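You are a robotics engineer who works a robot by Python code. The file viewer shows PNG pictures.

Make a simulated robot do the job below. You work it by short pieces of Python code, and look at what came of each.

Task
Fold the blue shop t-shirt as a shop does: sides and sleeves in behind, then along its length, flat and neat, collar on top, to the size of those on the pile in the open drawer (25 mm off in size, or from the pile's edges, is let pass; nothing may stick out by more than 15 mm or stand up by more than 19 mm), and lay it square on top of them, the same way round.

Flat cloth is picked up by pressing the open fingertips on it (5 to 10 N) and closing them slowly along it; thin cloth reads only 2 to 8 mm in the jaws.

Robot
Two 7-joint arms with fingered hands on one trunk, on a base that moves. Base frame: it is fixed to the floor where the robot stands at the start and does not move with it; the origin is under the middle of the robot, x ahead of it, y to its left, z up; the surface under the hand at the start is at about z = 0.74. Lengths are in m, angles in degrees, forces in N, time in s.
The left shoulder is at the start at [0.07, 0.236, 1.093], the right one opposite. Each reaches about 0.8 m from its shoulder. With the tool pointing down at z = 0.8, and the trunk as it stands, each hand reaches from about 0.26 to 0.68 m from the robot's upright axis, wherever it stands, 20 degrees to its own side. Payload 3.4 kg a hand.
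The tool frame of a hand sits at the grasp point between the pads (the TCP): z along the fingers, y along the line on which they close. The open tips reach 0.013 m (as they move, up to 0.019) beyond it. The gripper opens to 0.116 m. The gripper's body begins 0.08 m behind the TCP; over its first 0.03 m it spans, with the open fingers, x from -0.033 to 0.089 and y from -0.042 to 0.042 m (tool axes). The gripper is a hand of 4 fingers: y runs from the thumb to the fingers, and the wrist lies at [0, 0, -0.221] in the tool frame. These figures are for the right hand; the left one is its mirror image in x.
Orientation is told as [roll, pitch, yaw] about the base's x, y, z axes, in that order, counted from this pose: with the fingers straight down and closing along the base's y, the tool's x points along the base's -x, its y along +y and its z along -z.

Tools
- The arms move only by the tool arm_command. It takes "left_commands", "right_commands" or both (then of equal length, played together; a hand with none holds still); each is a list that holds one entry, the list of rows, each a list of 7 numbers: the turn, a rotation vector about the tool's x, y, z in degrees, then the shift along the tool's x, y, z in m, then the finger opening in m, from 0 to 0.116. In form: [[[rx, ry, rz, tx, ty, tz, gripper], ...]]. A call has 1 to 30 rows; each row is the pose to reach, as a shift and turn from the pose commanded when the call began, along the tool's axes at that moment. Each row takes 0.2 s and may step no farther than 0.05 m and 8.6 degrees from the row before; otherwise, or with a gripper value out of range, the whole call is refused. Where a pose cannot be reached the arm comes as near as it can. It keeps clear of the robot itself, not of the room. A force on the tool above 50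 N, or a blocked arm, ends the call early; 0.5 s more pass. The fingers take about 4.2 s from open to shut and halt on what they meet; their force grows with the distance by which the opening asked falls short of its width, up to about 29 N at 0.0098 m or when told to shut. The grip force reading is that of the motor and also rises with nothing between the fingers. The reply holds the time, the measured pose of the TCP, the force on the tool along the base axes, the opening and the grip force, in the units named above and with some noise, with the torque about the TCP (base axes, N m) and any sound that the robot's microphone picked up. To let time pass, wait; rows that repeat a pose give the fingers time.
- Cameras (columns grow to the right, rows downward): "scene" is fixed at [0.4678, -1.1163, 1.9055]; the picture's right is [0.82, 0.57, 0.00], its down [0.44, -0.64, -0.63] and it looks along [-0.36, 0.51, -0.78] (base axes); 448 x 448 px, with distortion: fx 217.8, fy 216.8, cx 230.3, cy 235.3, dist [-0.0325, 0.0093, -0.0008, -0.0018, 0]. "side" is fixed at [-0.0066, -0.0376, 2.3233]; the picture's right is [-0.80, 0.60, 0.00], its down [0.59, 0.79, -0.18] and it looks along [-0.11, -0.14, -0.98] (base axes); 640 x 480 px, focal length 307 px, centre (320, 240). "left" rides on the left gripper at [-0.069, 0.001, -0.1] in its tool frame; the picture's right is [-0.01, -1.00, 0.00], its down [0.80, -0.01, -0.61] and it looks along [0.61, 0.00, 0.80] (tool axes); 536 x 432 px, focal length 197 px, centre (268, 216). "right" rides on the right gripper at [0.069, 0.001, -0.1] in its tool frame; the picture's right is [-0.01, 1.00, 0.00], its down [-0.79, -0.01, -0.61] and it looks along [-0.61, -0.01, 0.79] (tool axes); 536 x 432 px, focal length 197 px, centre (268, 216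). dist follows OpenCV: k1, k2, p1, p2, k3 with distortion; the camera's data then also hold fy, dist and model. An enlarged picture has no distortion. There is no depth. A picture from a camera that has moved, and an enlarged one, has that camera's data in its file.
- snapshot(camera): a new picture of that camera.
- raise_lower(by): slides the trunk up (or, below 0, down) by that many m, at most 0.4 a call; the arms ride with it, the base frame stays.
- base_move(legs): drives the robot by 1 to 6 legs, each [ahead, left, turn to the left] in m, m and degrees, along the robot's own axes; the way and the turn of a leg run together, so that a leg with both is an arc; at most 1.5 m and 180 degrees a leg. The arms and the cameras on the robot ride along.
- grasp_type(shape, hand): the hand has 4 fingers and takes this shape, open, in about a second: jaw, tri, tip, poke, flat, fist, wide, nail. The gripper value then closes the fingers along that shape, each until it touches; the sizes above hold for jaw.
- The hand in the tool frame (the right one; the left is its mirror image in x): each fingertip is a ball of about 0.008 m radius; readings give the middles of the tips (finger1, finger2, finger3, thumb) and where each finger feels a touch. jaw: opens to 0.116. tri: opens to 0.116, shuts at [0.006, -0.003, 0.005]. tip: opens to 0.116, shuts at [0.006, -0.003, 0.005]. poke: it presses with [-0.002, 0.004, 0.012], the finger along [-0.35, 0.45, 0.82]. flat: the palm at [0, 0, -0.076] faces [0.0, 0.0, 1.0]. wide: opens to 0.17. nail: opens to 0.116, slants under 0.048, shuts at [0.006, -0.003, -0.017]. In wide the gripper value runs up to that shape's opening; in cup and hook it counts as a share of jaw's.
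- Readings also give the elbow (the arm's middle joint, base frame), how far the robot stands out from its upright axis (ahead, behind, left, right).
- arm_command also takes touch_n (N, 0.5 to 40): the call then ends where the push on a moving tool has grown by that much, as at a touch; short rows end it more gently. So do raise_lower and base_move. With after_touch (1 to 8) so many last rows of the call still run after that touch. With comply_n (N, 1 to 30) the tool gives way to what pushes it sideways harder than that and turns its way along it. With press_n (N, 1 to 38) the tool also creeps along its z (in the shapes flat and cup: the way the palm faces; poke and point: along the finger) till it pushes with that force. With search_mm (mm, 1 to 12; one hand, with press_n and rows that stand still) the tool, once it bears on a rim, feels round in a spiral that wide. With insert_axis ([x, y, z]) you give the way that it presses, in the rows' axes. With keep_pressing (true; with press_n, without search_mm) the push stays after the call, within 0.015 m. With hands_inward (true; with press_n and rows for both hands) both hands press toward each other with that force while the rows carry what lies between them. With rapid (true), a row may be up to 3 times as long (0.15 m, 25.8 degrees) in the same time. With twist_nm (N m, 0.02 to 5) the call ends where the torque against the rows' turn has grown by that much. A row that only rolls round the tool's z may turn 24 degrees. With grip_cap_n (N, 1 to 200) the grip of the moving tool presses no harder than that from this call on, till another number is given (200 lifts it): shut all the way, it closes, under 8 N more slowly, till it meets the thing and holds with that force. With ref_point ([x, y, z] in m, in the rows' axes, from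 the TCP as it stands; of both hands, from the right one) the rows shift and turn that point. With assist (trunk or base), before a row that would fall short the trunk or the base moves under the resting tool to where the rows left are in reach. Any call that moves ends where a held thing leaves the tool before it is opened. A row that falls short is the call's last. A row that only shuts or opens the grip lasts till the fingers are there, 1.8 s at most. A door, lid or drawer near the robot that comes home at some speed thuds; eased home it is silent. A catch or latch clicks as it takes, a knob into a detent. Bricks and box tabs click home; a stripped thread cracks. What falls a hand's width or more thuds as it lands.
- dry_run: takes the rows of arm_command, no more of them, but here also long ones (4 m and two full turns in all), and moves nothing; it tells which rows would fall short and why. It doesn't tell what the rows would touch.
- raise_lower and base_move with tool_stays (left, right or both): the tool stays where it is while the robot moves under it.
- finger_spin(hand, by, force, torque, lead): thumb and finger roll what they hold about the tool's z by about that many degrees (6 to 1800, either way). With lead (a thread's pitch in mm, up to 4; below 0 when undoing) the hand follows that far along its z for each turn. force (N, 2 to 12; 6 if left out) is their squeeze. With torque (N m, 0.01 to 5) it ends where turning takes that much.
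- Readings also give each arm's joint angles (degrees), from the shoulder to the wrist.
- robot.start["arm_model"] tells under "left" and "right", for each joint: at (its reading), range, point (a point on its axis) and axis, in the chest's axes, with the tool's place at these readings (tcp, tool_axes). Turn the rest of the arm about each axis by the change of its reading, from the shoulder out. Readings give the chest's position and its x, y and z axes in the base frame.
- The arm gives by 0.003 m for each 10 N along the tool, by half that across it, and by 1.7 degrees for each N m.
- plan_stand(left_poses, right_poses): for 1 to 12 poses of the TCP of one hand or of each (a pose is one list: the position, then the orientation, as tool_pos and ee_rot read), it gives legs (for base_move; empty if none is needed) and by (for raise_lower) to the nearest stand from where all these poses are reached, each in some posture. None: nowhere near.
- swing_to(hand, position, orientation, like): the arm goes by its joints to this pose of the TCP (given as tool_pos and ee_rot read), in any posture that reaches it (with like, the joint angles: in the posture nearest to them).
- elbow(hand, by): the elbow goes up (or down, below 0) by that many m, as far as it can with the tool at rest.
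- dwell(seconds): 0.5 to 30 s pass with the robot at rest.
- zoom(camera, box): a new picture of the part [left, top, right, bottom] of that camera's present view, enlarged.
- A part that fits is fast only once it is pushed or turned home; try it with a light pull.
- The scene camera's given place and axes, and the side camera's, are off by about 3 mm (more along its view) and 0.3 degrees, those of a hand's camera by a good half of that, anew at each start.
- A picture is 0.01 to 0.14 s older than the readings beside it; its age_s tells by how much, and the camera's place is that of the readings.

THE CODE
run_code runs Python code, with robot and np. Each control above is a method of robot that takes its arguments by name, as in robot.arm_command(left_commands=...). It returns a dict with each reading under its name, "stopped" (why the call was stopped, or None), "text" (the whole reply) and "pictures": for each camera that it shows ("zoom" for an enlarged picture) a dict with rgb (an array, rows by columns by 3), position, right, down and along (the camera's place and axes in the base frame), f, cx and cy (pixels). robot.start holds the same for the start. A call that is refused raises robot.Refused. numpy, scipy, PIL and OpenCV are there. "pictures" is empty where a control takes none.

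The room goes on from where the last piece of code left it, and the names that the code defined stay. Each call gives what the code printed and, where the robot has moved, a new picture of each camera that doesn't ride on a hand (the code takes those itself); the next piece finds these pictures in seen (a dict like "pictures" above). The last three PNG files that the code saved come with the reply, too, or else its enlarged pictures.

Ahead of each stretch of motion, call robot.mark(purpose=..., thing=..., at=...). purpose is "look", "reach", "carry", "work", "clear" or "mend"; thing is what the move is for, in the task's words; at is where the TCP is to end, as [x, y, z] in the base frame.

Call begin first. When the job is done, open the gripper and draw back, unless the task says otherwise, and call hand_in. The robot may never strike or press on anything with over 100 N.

Request:
begin()

```text
The code runs in /workdir/runs/start0.
time: 0.0
left_tool_pos: [0.5774, 0.0976, 1.0637]
left_ee_rot: [-0.1, 0.0, -0.1]
left_force: [0.0, 0.0, 0.0]
left_moment: [0.0, 0.0, 0.0]
left_grip_width: 0.1158
left_grasp_force: 0.1
left_shape: jaw
left_fingertips: [[-0.0181, 0.0659, 0.0055], [0.0191, 0.066, 0.0046], [0.0187, -0.0658, 0.0048], [-0.0192, -0.0661, 0.0047]]
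left_joint angles: [122.0, 6.1, -118.1, 43.8, -51.5, 97.7, -57.7]
left_elbow: [0.31, 0.24, 1.227]
right_tool_pos: [0.3875, -0.3079, 1.0051]
right_ee_rot: [0.0, 0.1, 0.0]
right_force: [0.0, 0.0, 0.0]
right_moment: [0.0, 0.0, 0.0]
right_grip_width: 0.1158
right_grasp_force: 0.0
right_shape: jaw
right_fingertips: [[0.0183, 0.0665, 0.0048], [-0.0188, 0.0659, 0.0049], [-0.0189, -0.0662, 0.0053], [0.0186, -0.0659, 0.0047]]
right_joint angles: [142.3, 72.2, -122.3, 117.5, -68.8, 99.3, 132.7]
right_elbow: [0.147, -0.489, 1.168]
trunk travel left (down, up): [-0.6, 0.34]
robot x, y, heading: [0.002, -0.0029, 0.1]
stands out: [0.67, 0.26, 0.32, 0.56]
chest position: [0.003, -0.0012, 1.093]
chest axes: [[1.0, 0.0, -0.0028], [0.0, 1.0, 0.0011], [0.0028, -0.0011, 1.0]]
at 0 s; pictures: scene, side
```

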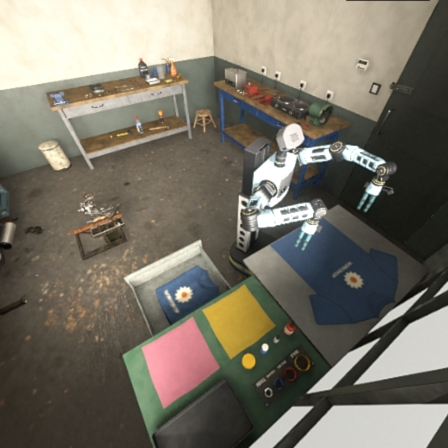

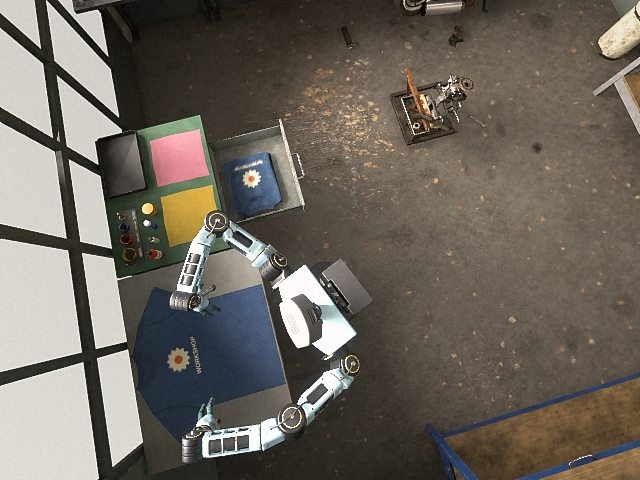

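```python
import numpy as np, cv2
from PIL import Image
print(robot.start.keys())
print({k:(v if k!='rgb' else v.shape) for k,v in robot.start['pictures']['side'].items()})
print({k:(v if k!='rgb' else v.shape) for k,v in robot.start['pictures']['scene'].items()})
z1=robot.zoom(camera='side',box=[100,250,320,470])
z2=robot.zoom(camera='side',box=[200,110,320,230])
z3=robot.zoom(camera='scene',box=[115,230,235,350])
print({k:(v if k!='rgb' else v.shape) for k,v in z1['pictures']['zoom'].items()})
print(robot.start['arm_model'])
```

```text
dict_keys(['stopped', 'text', 'time', 'left_tool_pos', 'left_ee_rot', 'left_force', 'left_moment', 'left_grip_width', 'left_grasp_force', 'left_shape', 'left_fingertips', 'left_joint angles', 'left_elbow', 'right_tool_pos', 'right_ee_rot', 'right_force', 'right_moment', 'right_grip_width', 'right_grasp_force', 'right_shape', 'right_fingertips', 'right_joint angles', 'right_elbow', 'trunk travel left (down, up)', 'robot x, y, heading', 'stands out', 'chest position', 'chest axes', 'pictures', 'arm_model'])
{'position': array([-0.0066, -0.0376,  2.3233]), 'right': array([-0.8011,  0.5986,  0.    ]), 'down': array([ 0.589 ,  0.7883, -0.1781]), 'along': array([-0.1066, -0.1426, -0.984 ]), 'f': 306.7, 'cx': 320.0, 'cy': 240.0, 'age_s': 0.095, 'rgb': (480, 640, 3)}
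{'position': array([ 0.4678, -1.1163,  1.9055]), 'right': array([0.8223, 0.569 , 0.    ]), 'down': array([ 0.4437, -0.6412, -0.6262]), 'along': array([-0.3563,  0.5149, -0.7797]), 'f': 217.8, 'cx': 230.3, 'cy': 235.3, 'fy': 216.8, 'dist': array([-0.0325,  0.0093, -0.0008, -0.0018,  0.    ]), 'model': 'radial', 'age_s': 0.072, 'rgb': (448, 448, 3)}
{'position': array([-0.0066, -0.0376,  2.3233]), 'right': array([-0.8011,  0.5986,  0.    ]), 'down': array([ 0.589 ,  0.7883, -0.1781]), 'along': array([-0.1066, -0.1426, -0.984 ]), 'f': 669.3, 'cx': 560.0, 'cy': -21.8, 'age_s': 0.095, 'rgb': (480, 640, 3)}
{'left': {'at': [121.96, 6.09, -118.06, 43.77, -51.49, 97.74, -57.74], 'range': [[-66.0, 170.0], [-23.0, 147.0], [-147.0, 147.0], [2.0, 144.0], [-164.0, 164.0], [-115.0, 115.0], [-172.0, 172.0]], 'point': [[0.067, 0.1704, 0.0001], [0.067, 0.2373, 0.0], [0.1361, 0.246, 0.0434], [0.3067, 0.2413, 0.1346], [0.3978, 0.2101, 0.166], [0.5703, 0.1007, 0.1952], [0.5707, 0.1005, 0.1402]], 'axis': [[0.0, -1.0, 0.0011], [-0.5317, 0.0009, 0.8469], [-0.8421, -0.1066, -0.5286], [0.427, 0.4669, -0.7744], [-0.836, 0.5302, -0.1413], [0.5356, 0.8445, 0.0004], [-0.0059, 0.0033, 1.0]], 'slides': [False, False, False, False, False, False, False], 'tcp': [0.5716, 0.0999, -0.0262], 'tool_axes': [[-1.0, 0.0021, -0.0059], [0.0021, 1.0, -0.0033], [0.0059, -0.0033, -1.0]]}, 'right': {'at': [142.3, 72.16, -122.28, 117.52, -68.82, 99.34, 132.75], 'range': [[-66.0, 170.0], [-23.0, 147.0], [-147.0, 147.0], [2.0, 144.0], [-164.0, 164.0], [-115.0, 115.0], [-172.0, 172.0]], 'point': [[0.067, -0.168, 0.0005], [0.067, -0.2349, 0.0005], [0.0823, -0.313, 0.0206], [0.1442, -0.4877, 0.0762], [0.2314, -0.4434, 0.1025], [0.3809, -0.3052, 0.1364], [0.3811, -0.3053, 0.0814]], 'axis': [[0.0, -1.0, 0.0011], [0.7929, -0.0007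, -0.6094], [0.1867, -0.9516, 0.244], [-0.3605, 0.1646, 0.9181], [0.7242, 0.6697, 0.1643], [-0.6783, 0.7347, -0.0046], [0.0046, -0.002, -1.0]], 'slides': [False, False, False, False, False, False, False], 'tcp': [0.3819, -0.3057, -0.085], 'tool_axes': [[-1.0, 0.0006, -0.0046], [0.0006, 1.0, -0.002], [0.0046, -0.002, -1.0]]}}
at 0 s; pictures: 002_zoom.png, 003_zoom.png, 004_zoom.png
```

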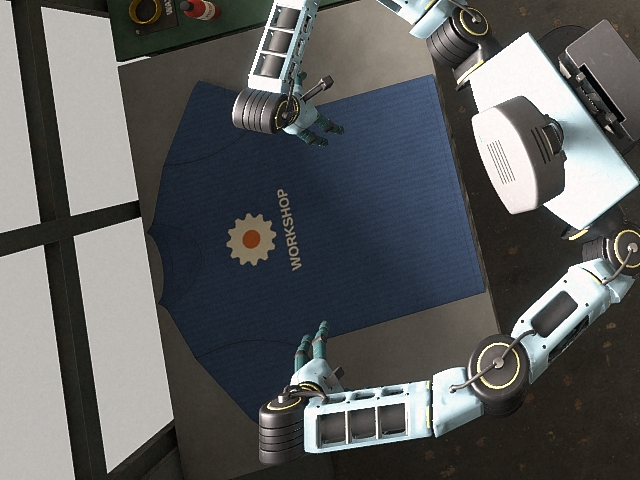

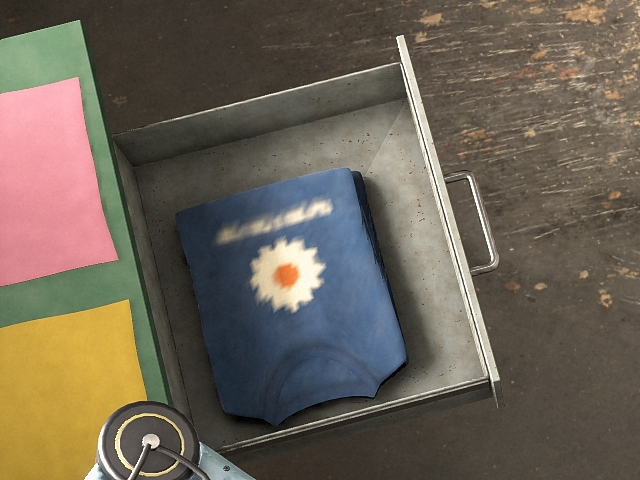

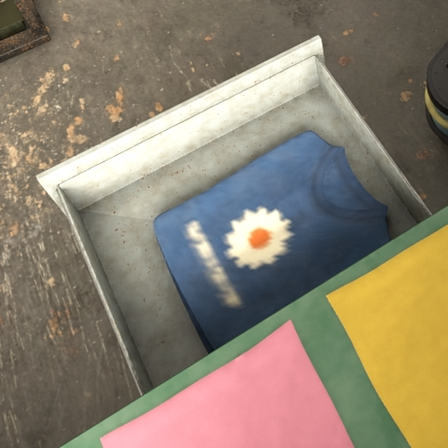

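```python
def proj(c,P):
    P=np.asarray(P,float); d=P-np.asarray(c['position'])
    x=d@np.asarray(c['right']); y=d@np.asarray(c['down']); z=d@np.asarray(c['along'])
    xn=x/z; yn=y/z
    if 'dist' in c and c['dist'] is not None:
        k1,k2,p1,p2,k3=c['dist']; r2=xn*xn+yn*yn
        s=1+k1*r2+k2*r2*r2+k3*r2**3
        xn,yn=xn*s+2*p1*xn*yn+p2*(r2+2*xn*xn), yn*s+p1*(r2+2*yn*yn)+2*p2*xn*yn
    return np.stack([c['f']*xn+c['cx'], c.get('fy',c['f'])*yn+c['cy']],-1)
def ray(c,u,v):
    xn=(u-c['cx'])/c['f']; yn=(v-c['cy'])/c.get('fy',c['f'])
    if 'dist' in c and c['dist'] is not None:
        p=cv2.undistortPoints(np.array([[[xn,yn]]],float),np.eye(3),np.array(c['dist'],float))[0,0]; xn,yn=p
    d=xn*np.asarray(c['right'])+yn*np.asarray(c['down'])+np.asarray(c['along'])
    return np.asarray(c['position']),d/np.linalg.norm(d)
def onz(c,u,v,z):
    o,d=ray(c,u,v); return o+d*(z-o[2])/d[2]
def tri(obs):
    A=np.zeros((3,3));b=np.zeros(3);R=[]
    for c,u,v in obs:
        o,d=ray(c,u,v); M=np.eye(3)-np.outer(d,d); A+=M;b+=M@o;R.append((o,M))
    p=np.linalg.solve(A,b); return p,[float(np.linalg.norm(M@(p-o))) for o,M in R]
def ortho(c,x0,x1,y0,y1,z,res=0.001,grid=0.1,gain=1.0,name=None):
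    # picture: up = +x, left = +y
    xs=np.arange(x1,x0,-res); ys=np.arange(y1,y0,-res)
    Y,X=np.meshgrid(ys,xs); P=np.stack([X,Y,np.full_like(X,z)],-1)
    uv=proj(c,P).astype(np.float32)-0.5
    im=cv2.remap(np.ascontiguousarray(c['rgb']),uv[...,0],uv[...,1],cv2.INTER_CUBIC)
    im=np.clip(im.astype(float)*gain,0,255).astype(np.uint8)
    if grid:
        ov=im.copy()
        for gx in np.arange(np.ceil(x0/grid)*grid,x1,grid):
            r=int(round((x1-gx)/res)); cv2.line(ov,(0,r),(im.shape[1],r),(255,255,0),1); cv2.putText(im,'%.2f'%gx,(2,r-2),0,0.4,(255,255,0),1); cv2.putText(ov,'%.2f'%gx,(2,r-2),0,0.4,(255,255,0),1)
        for gy in np.arange(np.ceil(y0/grid)*grid,y1,grid):
            q=int(round((y1-gy)/res)); cv2.line(ov,(q,0),(q,im.shape[0]),(255,255,0),1); cv2.putText(im,'%.2f'%gy,(q+2,12),0,0.4,(255,255,0),1); cv2.putText(ov,'%.2f'%gy,(q+2,12),0,0.4,(255,255,0),1)
        im=cv2.addWeighted(im,0.7,ov,0.3,0)
    if name: Image.fromarray(im).save(name)
    return im
S1=robot.zoom(camera='side',box=[80,240,340,480])['pictures']['zoom']
C1=robot.zoom(camera='scene',box=[235,185,435,385])['pictures']['zoom']
ortho(S1,-0.05,1.1,-0.7,0.5,0.74,res=0.00125,gain=1.5,name='o1.png')
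ortho(C1,-0.05,1.1,-0.7,0.5,0.74,res=0.00125,gain=1.3,name='o2.png')
c=robot.zoom(camera='side',box=[115,320,215,400])['pictures']['zoom']
Image.fromarray(np.clip(c['rgb']*2.0,0,255).astype(np.uint8)).save('o3.png')
```

```text
at 0 s; pictures: o1.png, o2.png, o3.png
```

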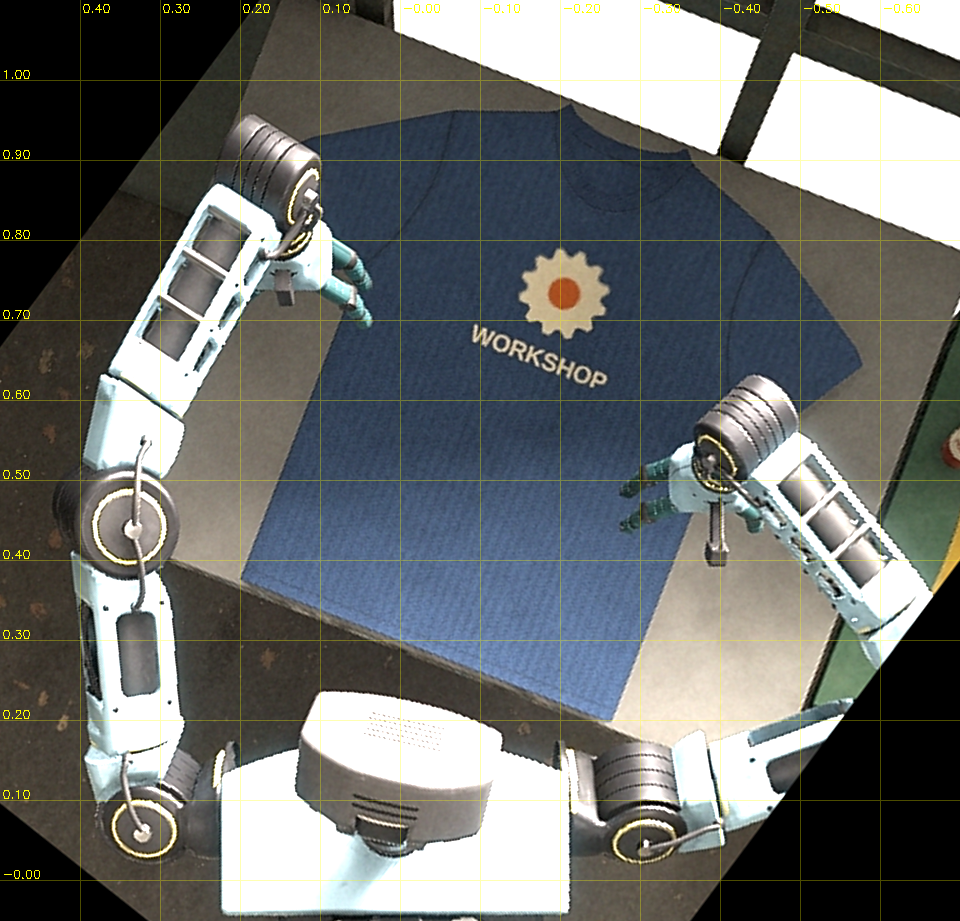

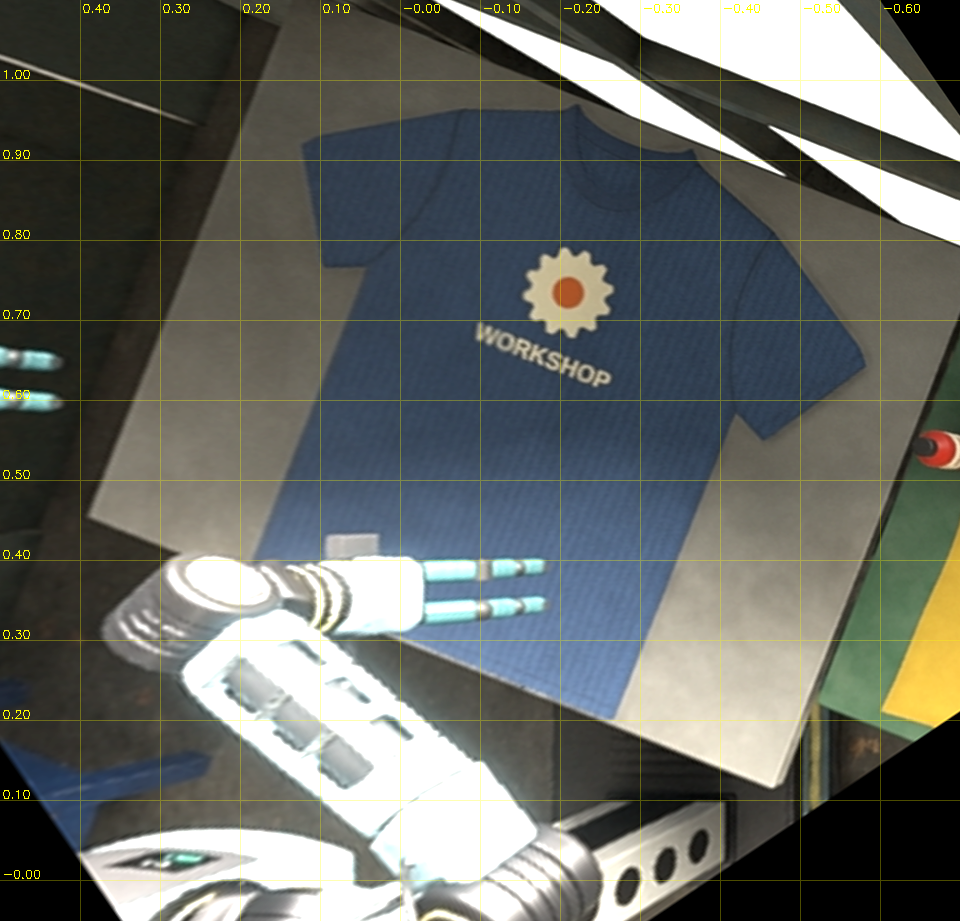

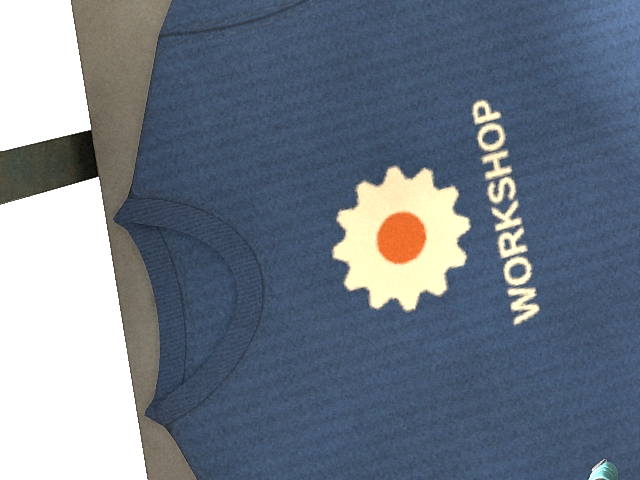

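```python
D1=robot.zoom(camera='side',box=[205,130,305,230])['pictures']['zoom']
D2=robot.zoom(camera='scene',box=[145,250,235,340])['pictures']['zoom']
Image.fromarray(D1['rgb']).resize((1280,960),Image.BICUBIC).save('d1.png')
Image.fromarray(D2['rgb']).resize((896,896),Image.BICUBIC).save('d2.png')
ortho(robot.start['pictures']['side'],-1.2,1.4,-1.6,1.2,0.0,res=0.003,grid=0.2,gain=1.5,name='d3.png')
```

```text
at 0 s; pictures: d1.png, d2.png, d3.png
```

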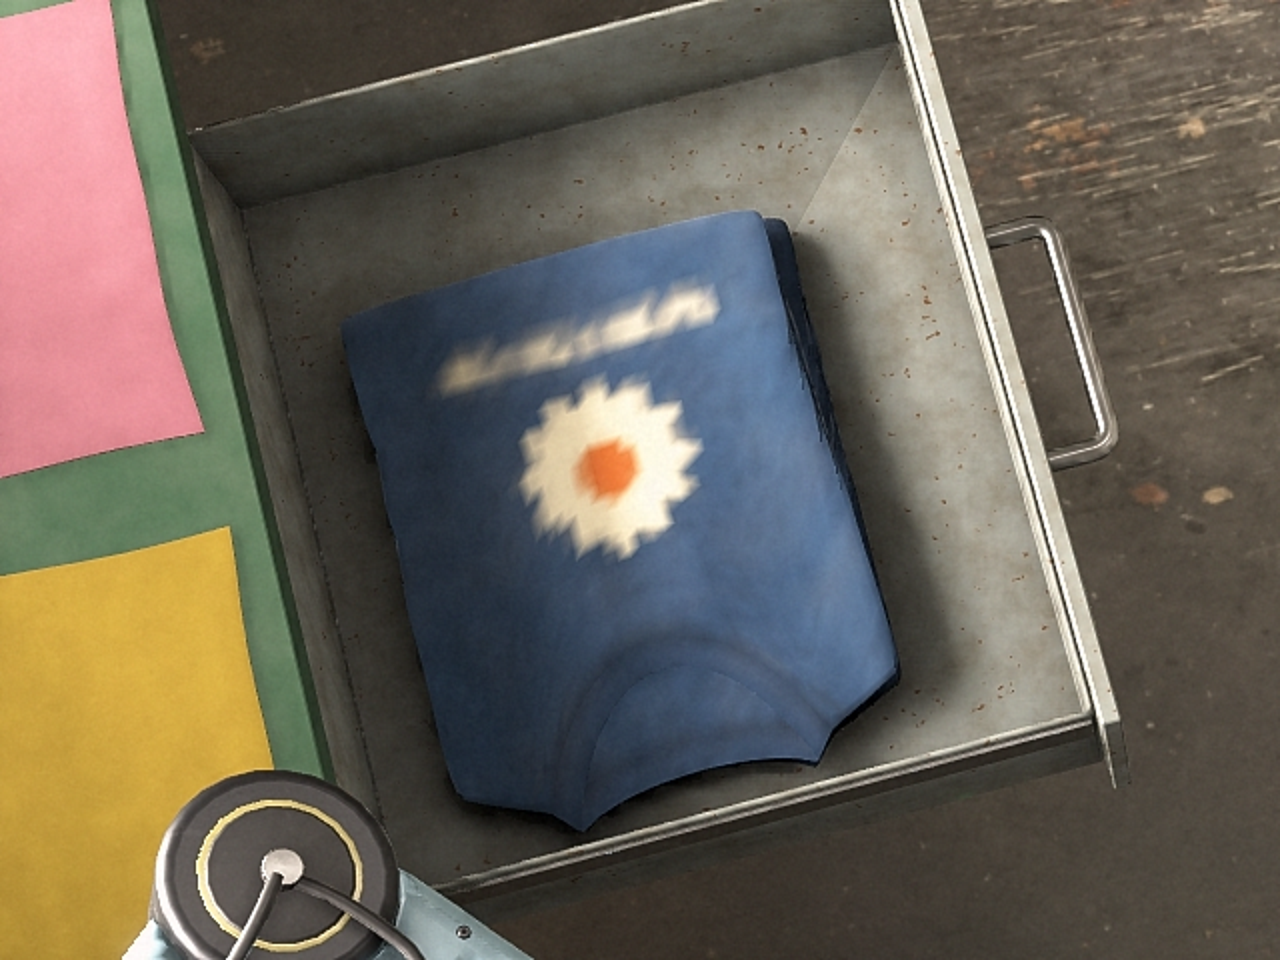

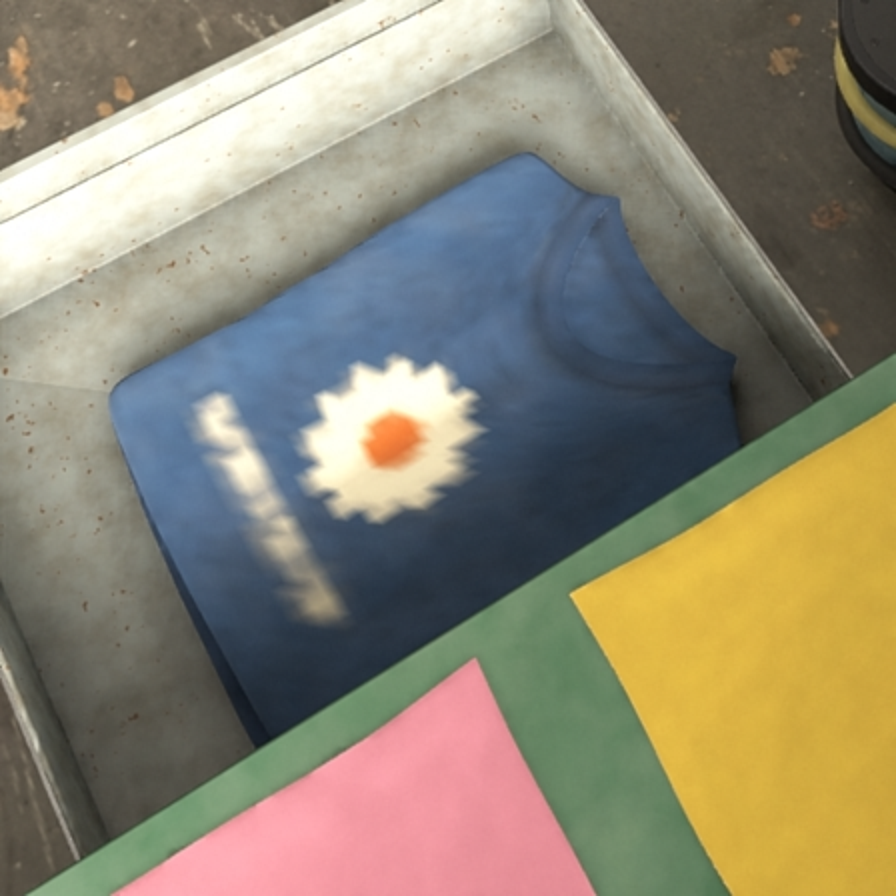

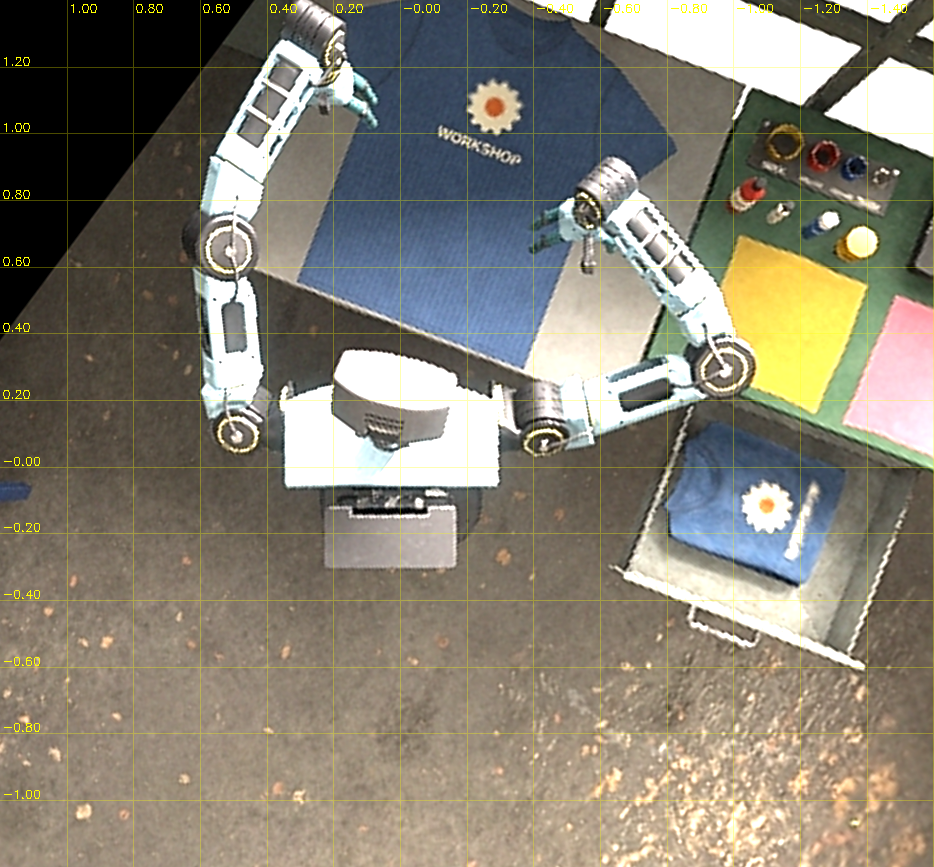

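```python
np.set_printoptions(precision=4,suppress=True,linewidth=160)
pts={'orange':((607,468),(393,440)),'collarA':((820,764),(616,198)),'collarB':((583,830),(736,357)),'shA':((895,668),(530,153)),'botA':((758,211),(112,392)),
 'yellow':((229,527),(571,595)),'pink':((204,431),(476,658)),'drawer_floor':((1088,712),(553,30))}
PP={}
for k,(a,b) in pts.items():
    PP[k],e=tri([(D1,a[0]/2,a[1]/2),(D2,b[0]/2,b[1]/2)]); print(k,PP[k],np.round(e,4))
# shirt: back from ortho pictures
def o2w(u,v,x1=1.1,y1=0.5,res=0.00125,z=0.74): return np.array([x1-v*res,y1-u*res,z])
for k,(a,b) in {'orange':((563.5,293.5),(568,293)),'colL':((571,103),(578,104)),'colR':((689,149),(693,149)),'slR':((862,364),(866,365)),'hemR':((612,721),(615,720))}.items():
    p,e=tri([(S1,*proj(S1,o2w(*a))),(C1,*proj(C1,o2w(*b)))]); print(k,p,np.round(e,4))
print(o2w(241,578),o2w(612,721))
print('table',o2w(88,516),o2w(779,787),o2w(280,25))
```

```text
orange [-0.0885 -0.8199  0.6117] [0.0002 0.0002]
collarA [-0.0866 -0.5943  0.5955] [0.0011 0.0011]
collarB [ 0.0532 -0.6446  0.5984] [0.0004 0.0004]
shA [-0.154  -0.6088  0.6133] [0.0021 0.0021]
botA [-0.2584 -0.9001  0.6163] [0.0008 0.0008]
yellow [ 0.1081 -0.8603  0.7401] [0.0003 0.0003]
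pink [ 0.0881 -0.9161  0.7414] [0.0003 0.0003]
drawer_floor [-0.2244 -0.5158  0.5984] [0.0118 0.0118]
orange [ 0.7356 -0.205   0.7338] [0.0005 0.0005]
colL [ 0.9754 -0.2149  0.7309] [0.0014 0.0014]
colR [ 0.9165 -0.3624  0.7343] [0.0006 0.0006]
slR [ 0.6459 -0.5796  0.7347] [0.0014 0.0014]
hemR [ 0.1992 -0.2656  0.7357] [0.0002 0.0002]
[0.3775 0.1987 0.74  ] [ 0.1988 -0.265   0.74  ]
table [0.455 0.39  0.74 ] [ 0.1163 -0.4738  0.74  ] [1.0688 0.15   0.74  ]
at 0 s; pictures: none, as the robot has not moved
```

```python
TH=np.radians(-21.3)
U=np.array([np.cos(TH),np.sin(TH),0]); V=np.array([-np.sin(TH),np.cos(TH),0]); Z=np.array([0,0,1.0])
def W(u,v,z): return u*U+v*V+z*Z
def T(p): p=np.asarray(p); return np.array([p@U,p@V,p@Z])
def orthoT(c,u0,u1,v0,v1,z,res=0.001,grid=0.1,gain=1.0,name=None):
    us=np.arange(u1,u0,-res); vs=np.arange(v1,v0,-res)
    VV,UU=np.meshgrid(vs,us); P=UU[...,None]*U+VV[...,None]*V+z*Z
    uv=proj(c,P).astype(np.float32)-0.5
    behind=((P-c['position'])@c['along'])<0.02
    uv[behind]=-10
    im=cv2.remap(np.ascontiguousarray(c['rgb']),uv[...,0],uv[...,1],cv2.INTER_CUBIC)
    im=np.clip(im.astype(float)*gain,0,255).astype(np.uint8)
    if grid:
        ov=im.copy()
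        for g in np.arange(np.ceil(u0/grid-1e-6)*grid,u1,grid):
            r=int(round((u1-g)/res)); cv2.line(ov,(0,r),(im.shape[1],r),(255,255,0),1)
            for I in (im,ov): cv2.putText(I,'%.2f'%g,(2,r-2),0,0.4,(255,255,0),1)
        for g in np.arange(np.ceil(v0/grid-1e-6)*grid,v1,grid):
            q=int(round((v1-g)/res)); cv2.line(ov,(q,0),(q,im.shape[0]),(255,255,0),1)
            for I in (im,ov): cv2.putText(I,'%.2f'%g,(q+2,12),0,0.4,(255,255,0),1)
        im=cv2.addWeighted(im,0.75,ov,0.25,0)
    if name: Image.fromarray(im).save(name)
    return im
orthoT(S1,0.2,1.05,-0.5,0.6,0.735,gain=1.5,name='o1.png')
orthoT(C1,0.2,1.05,-0.5,0.6,0.735,gain=1.3,name='o2.png')
D3=robot.zoom(camera='side',box=[200,110,320,230])['pictures']['zoom']
orthoT(D3,-0.1,0.45,-1.1,-0.45,0.61,res=0.0006,grid=0.05,name='o3.png')
for k in PP: print(k,T(PP[k]))
```

```text
orange [ 0.2154 -0.796   0.6117]
collarA [ 0.1351 -0.5852  0.5955]
collarB [ 0.2837 -0.5812  0.5984]
shA [ 0.0777 -0.6231  0.6133]
botA [ 0.0862 -0.9325  0.6163]
yellow [ 0.4132 -0.7622  0.7401]
pink [ 0.4148 -0.8215  0.7414]
drawer_floor [-0.0217 -0.5621  0.5984]
at 0 s; pictures: o1.png, o2.png, o3.png
```

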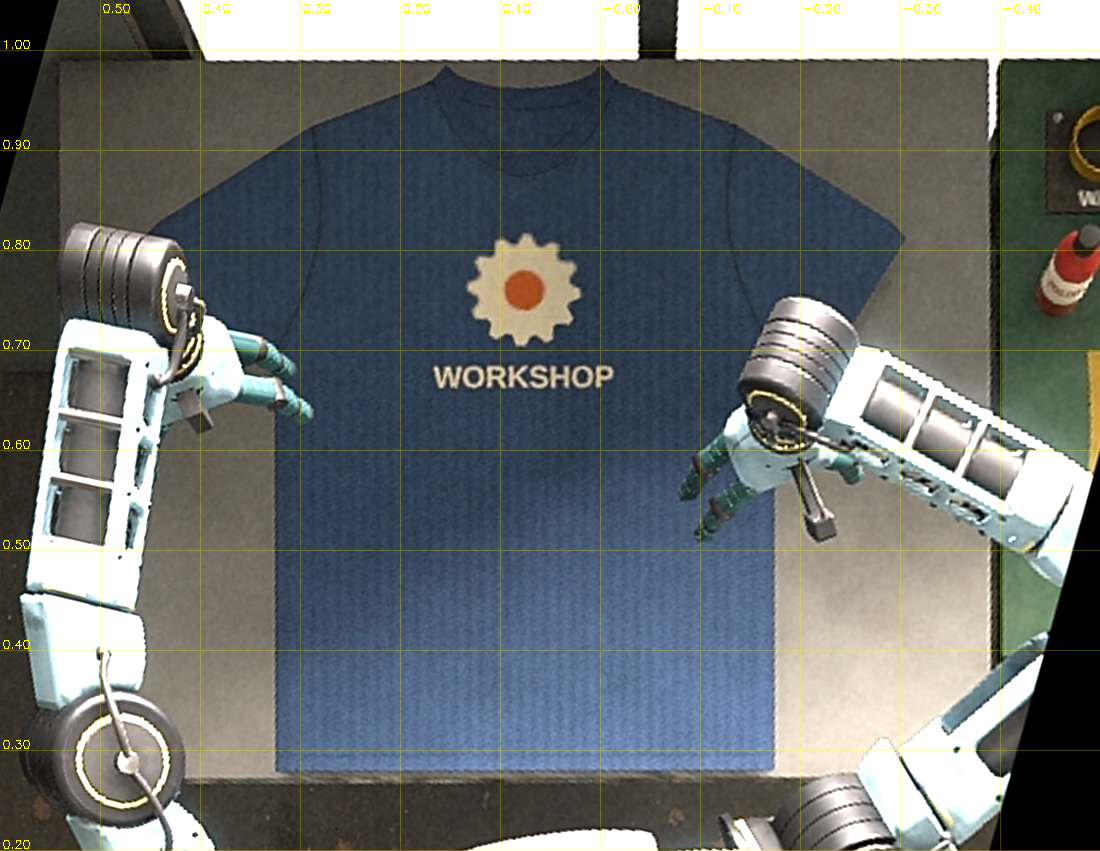

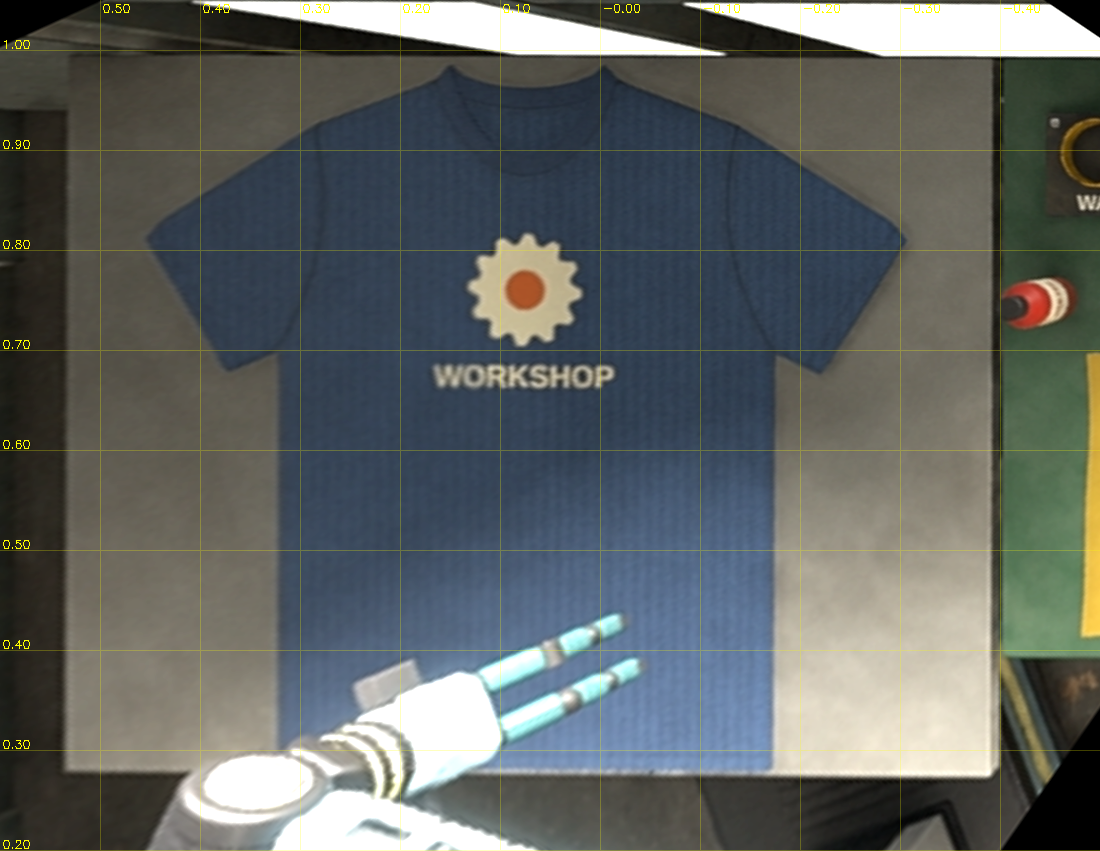

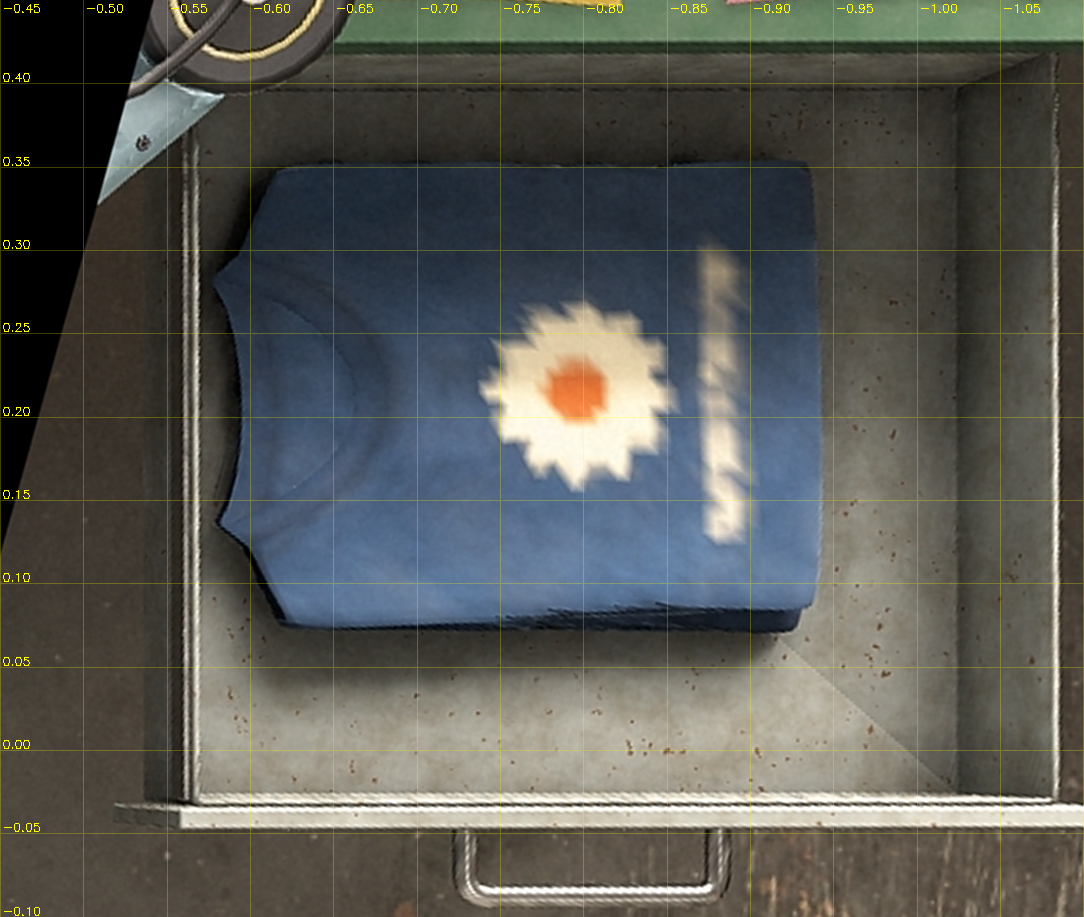

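```python
import time, os
print(os.cpu_count())
A1=robot.zoom(camera='scene',box=[200,90,448,338])['pictures']['zoom']
Image.fromarray(np.clip(255*(A1['rgb']/255.)**0.55,0,255).astype(np.uint8)).resize((1120,1120),Image.BICUBIC).save('a1.png')
A2=robot.zoom(camera='side',box=[0,300,260,480])['pictures']['zoom']
Image.fromarray(np.clip(255*(A2['rgb']/255.)**0.55,0,255).astype(np.uint8)).resize((1280,960),Image.BICUBIC).save('a2.png')
im=orthoT(A1,-1.0,1.4,-0.6,2.2,0.0,res=0.0025,grid=0.2)
Image.fromarray(np.clip(255*(im/255.)**0.55,0,255).astype(np.uint8)).save('a3.png')
```

```text
2
at 0 s; pictures: a1.png, a2.png, a3.png
```

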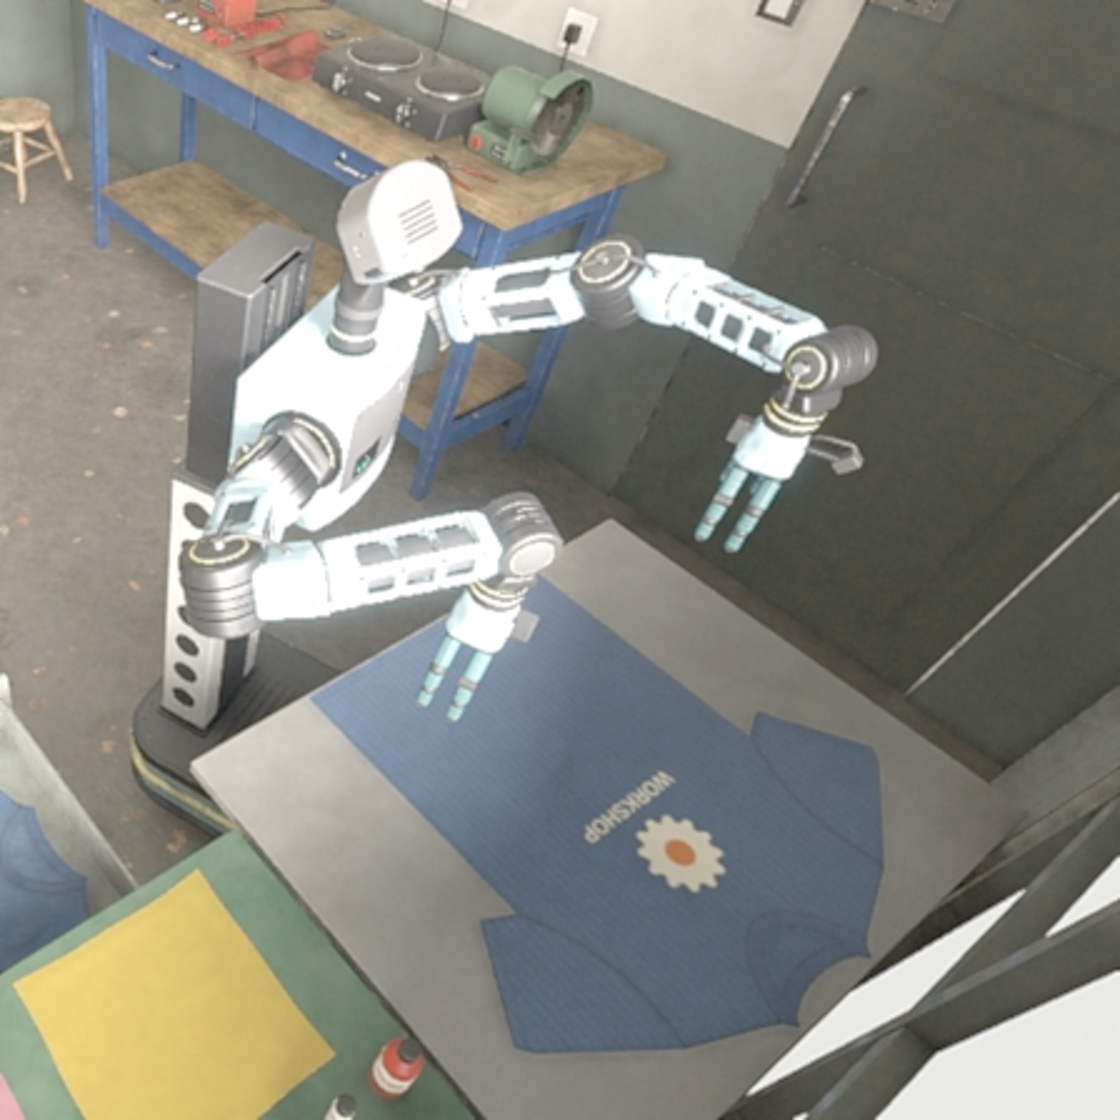

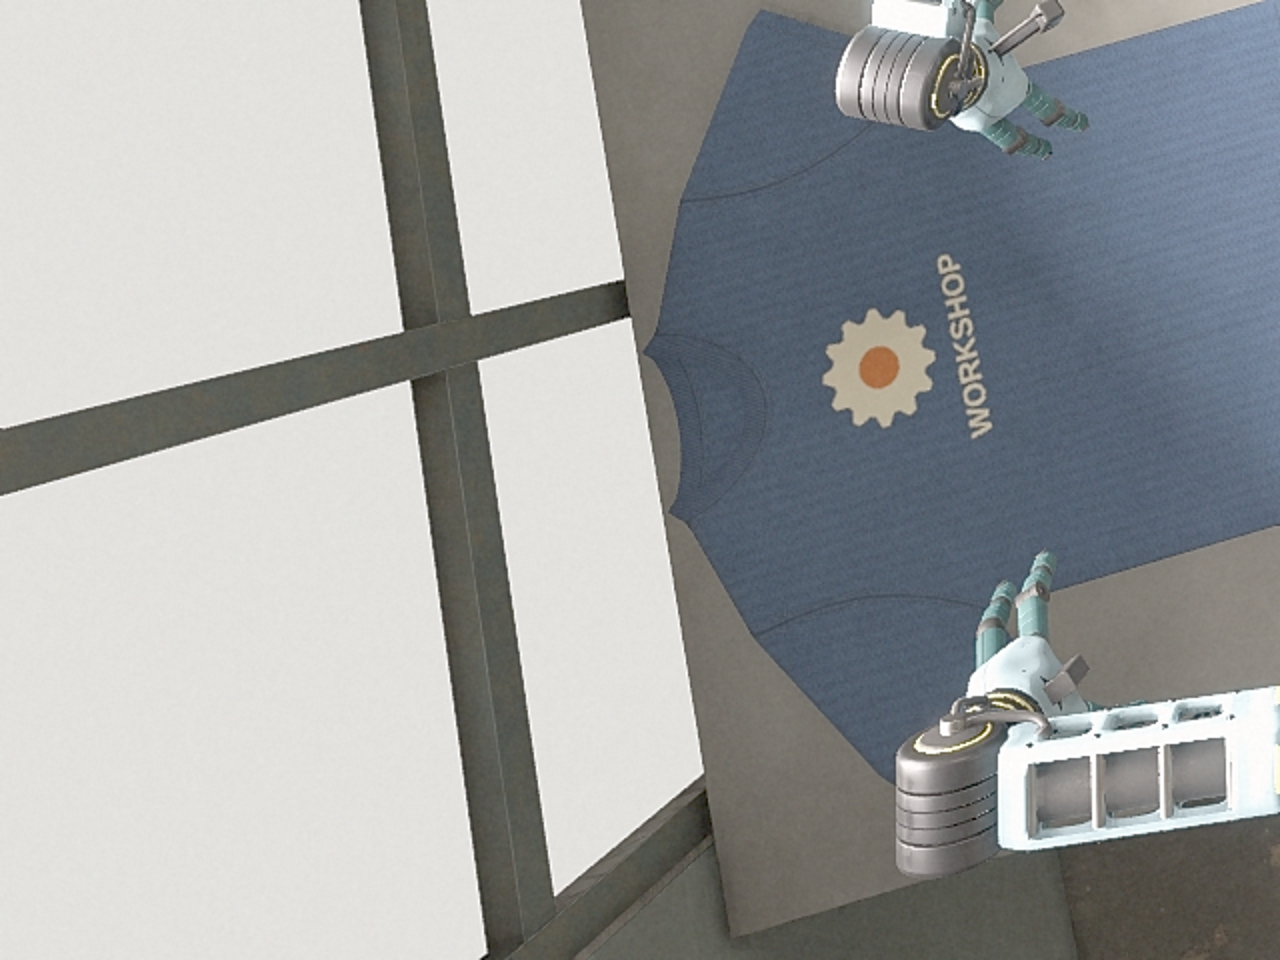

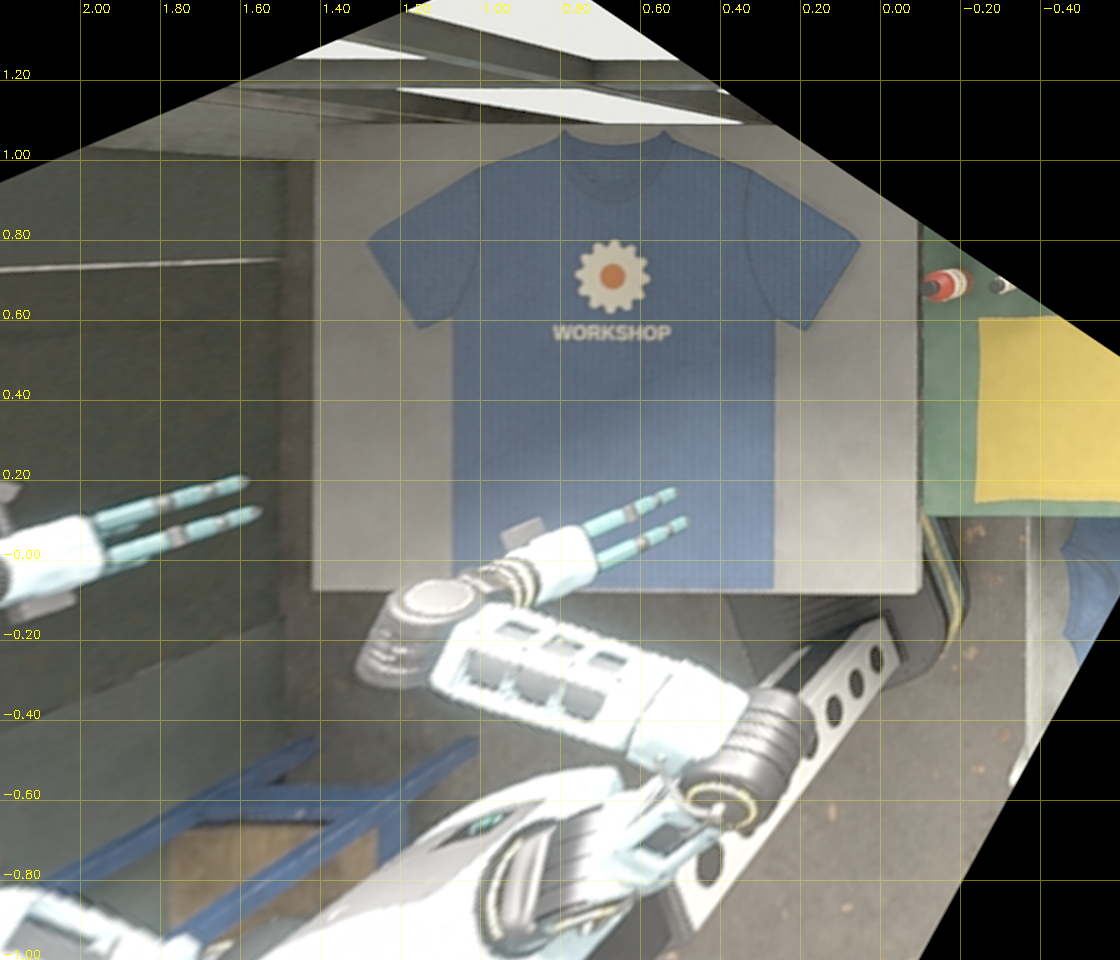

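```python
def gam(rgb,g=0.6): return np.clip(255*(rgb/255.)**g,0,255).astype(np.uint8)
def save(rgb,name,s=2,g=0.7): Image.fromarray(gam(rgb,g)).resize((int(rgb.shape[1]*s),int(rgb.shape[0]*s)),Image.BICUBIC).save(name)
L0=robot.snapshot(camera='left')['pictures']['left']; R0=robot.snapshot(camera='right')['pictures']['right']
save(L0['rgb'],'l.png'); save(R0['rgb'],'r.png')
B=robot.zoom(camera='side',box=[250,230,400,380])['pictures']['zoom']; save(B['rgb'],'b.png',2,0.55)
import shutil, importlib.util
print([m for m in ('numba','torch','jax','matplotlib','scipy') if importlib.util.find_spec(m)], shutil.which('gcc'), shutil.which('cc'))
```

```text
['scipy'] None None
at 0 s; pictures: l.png, r.png, b.png
```

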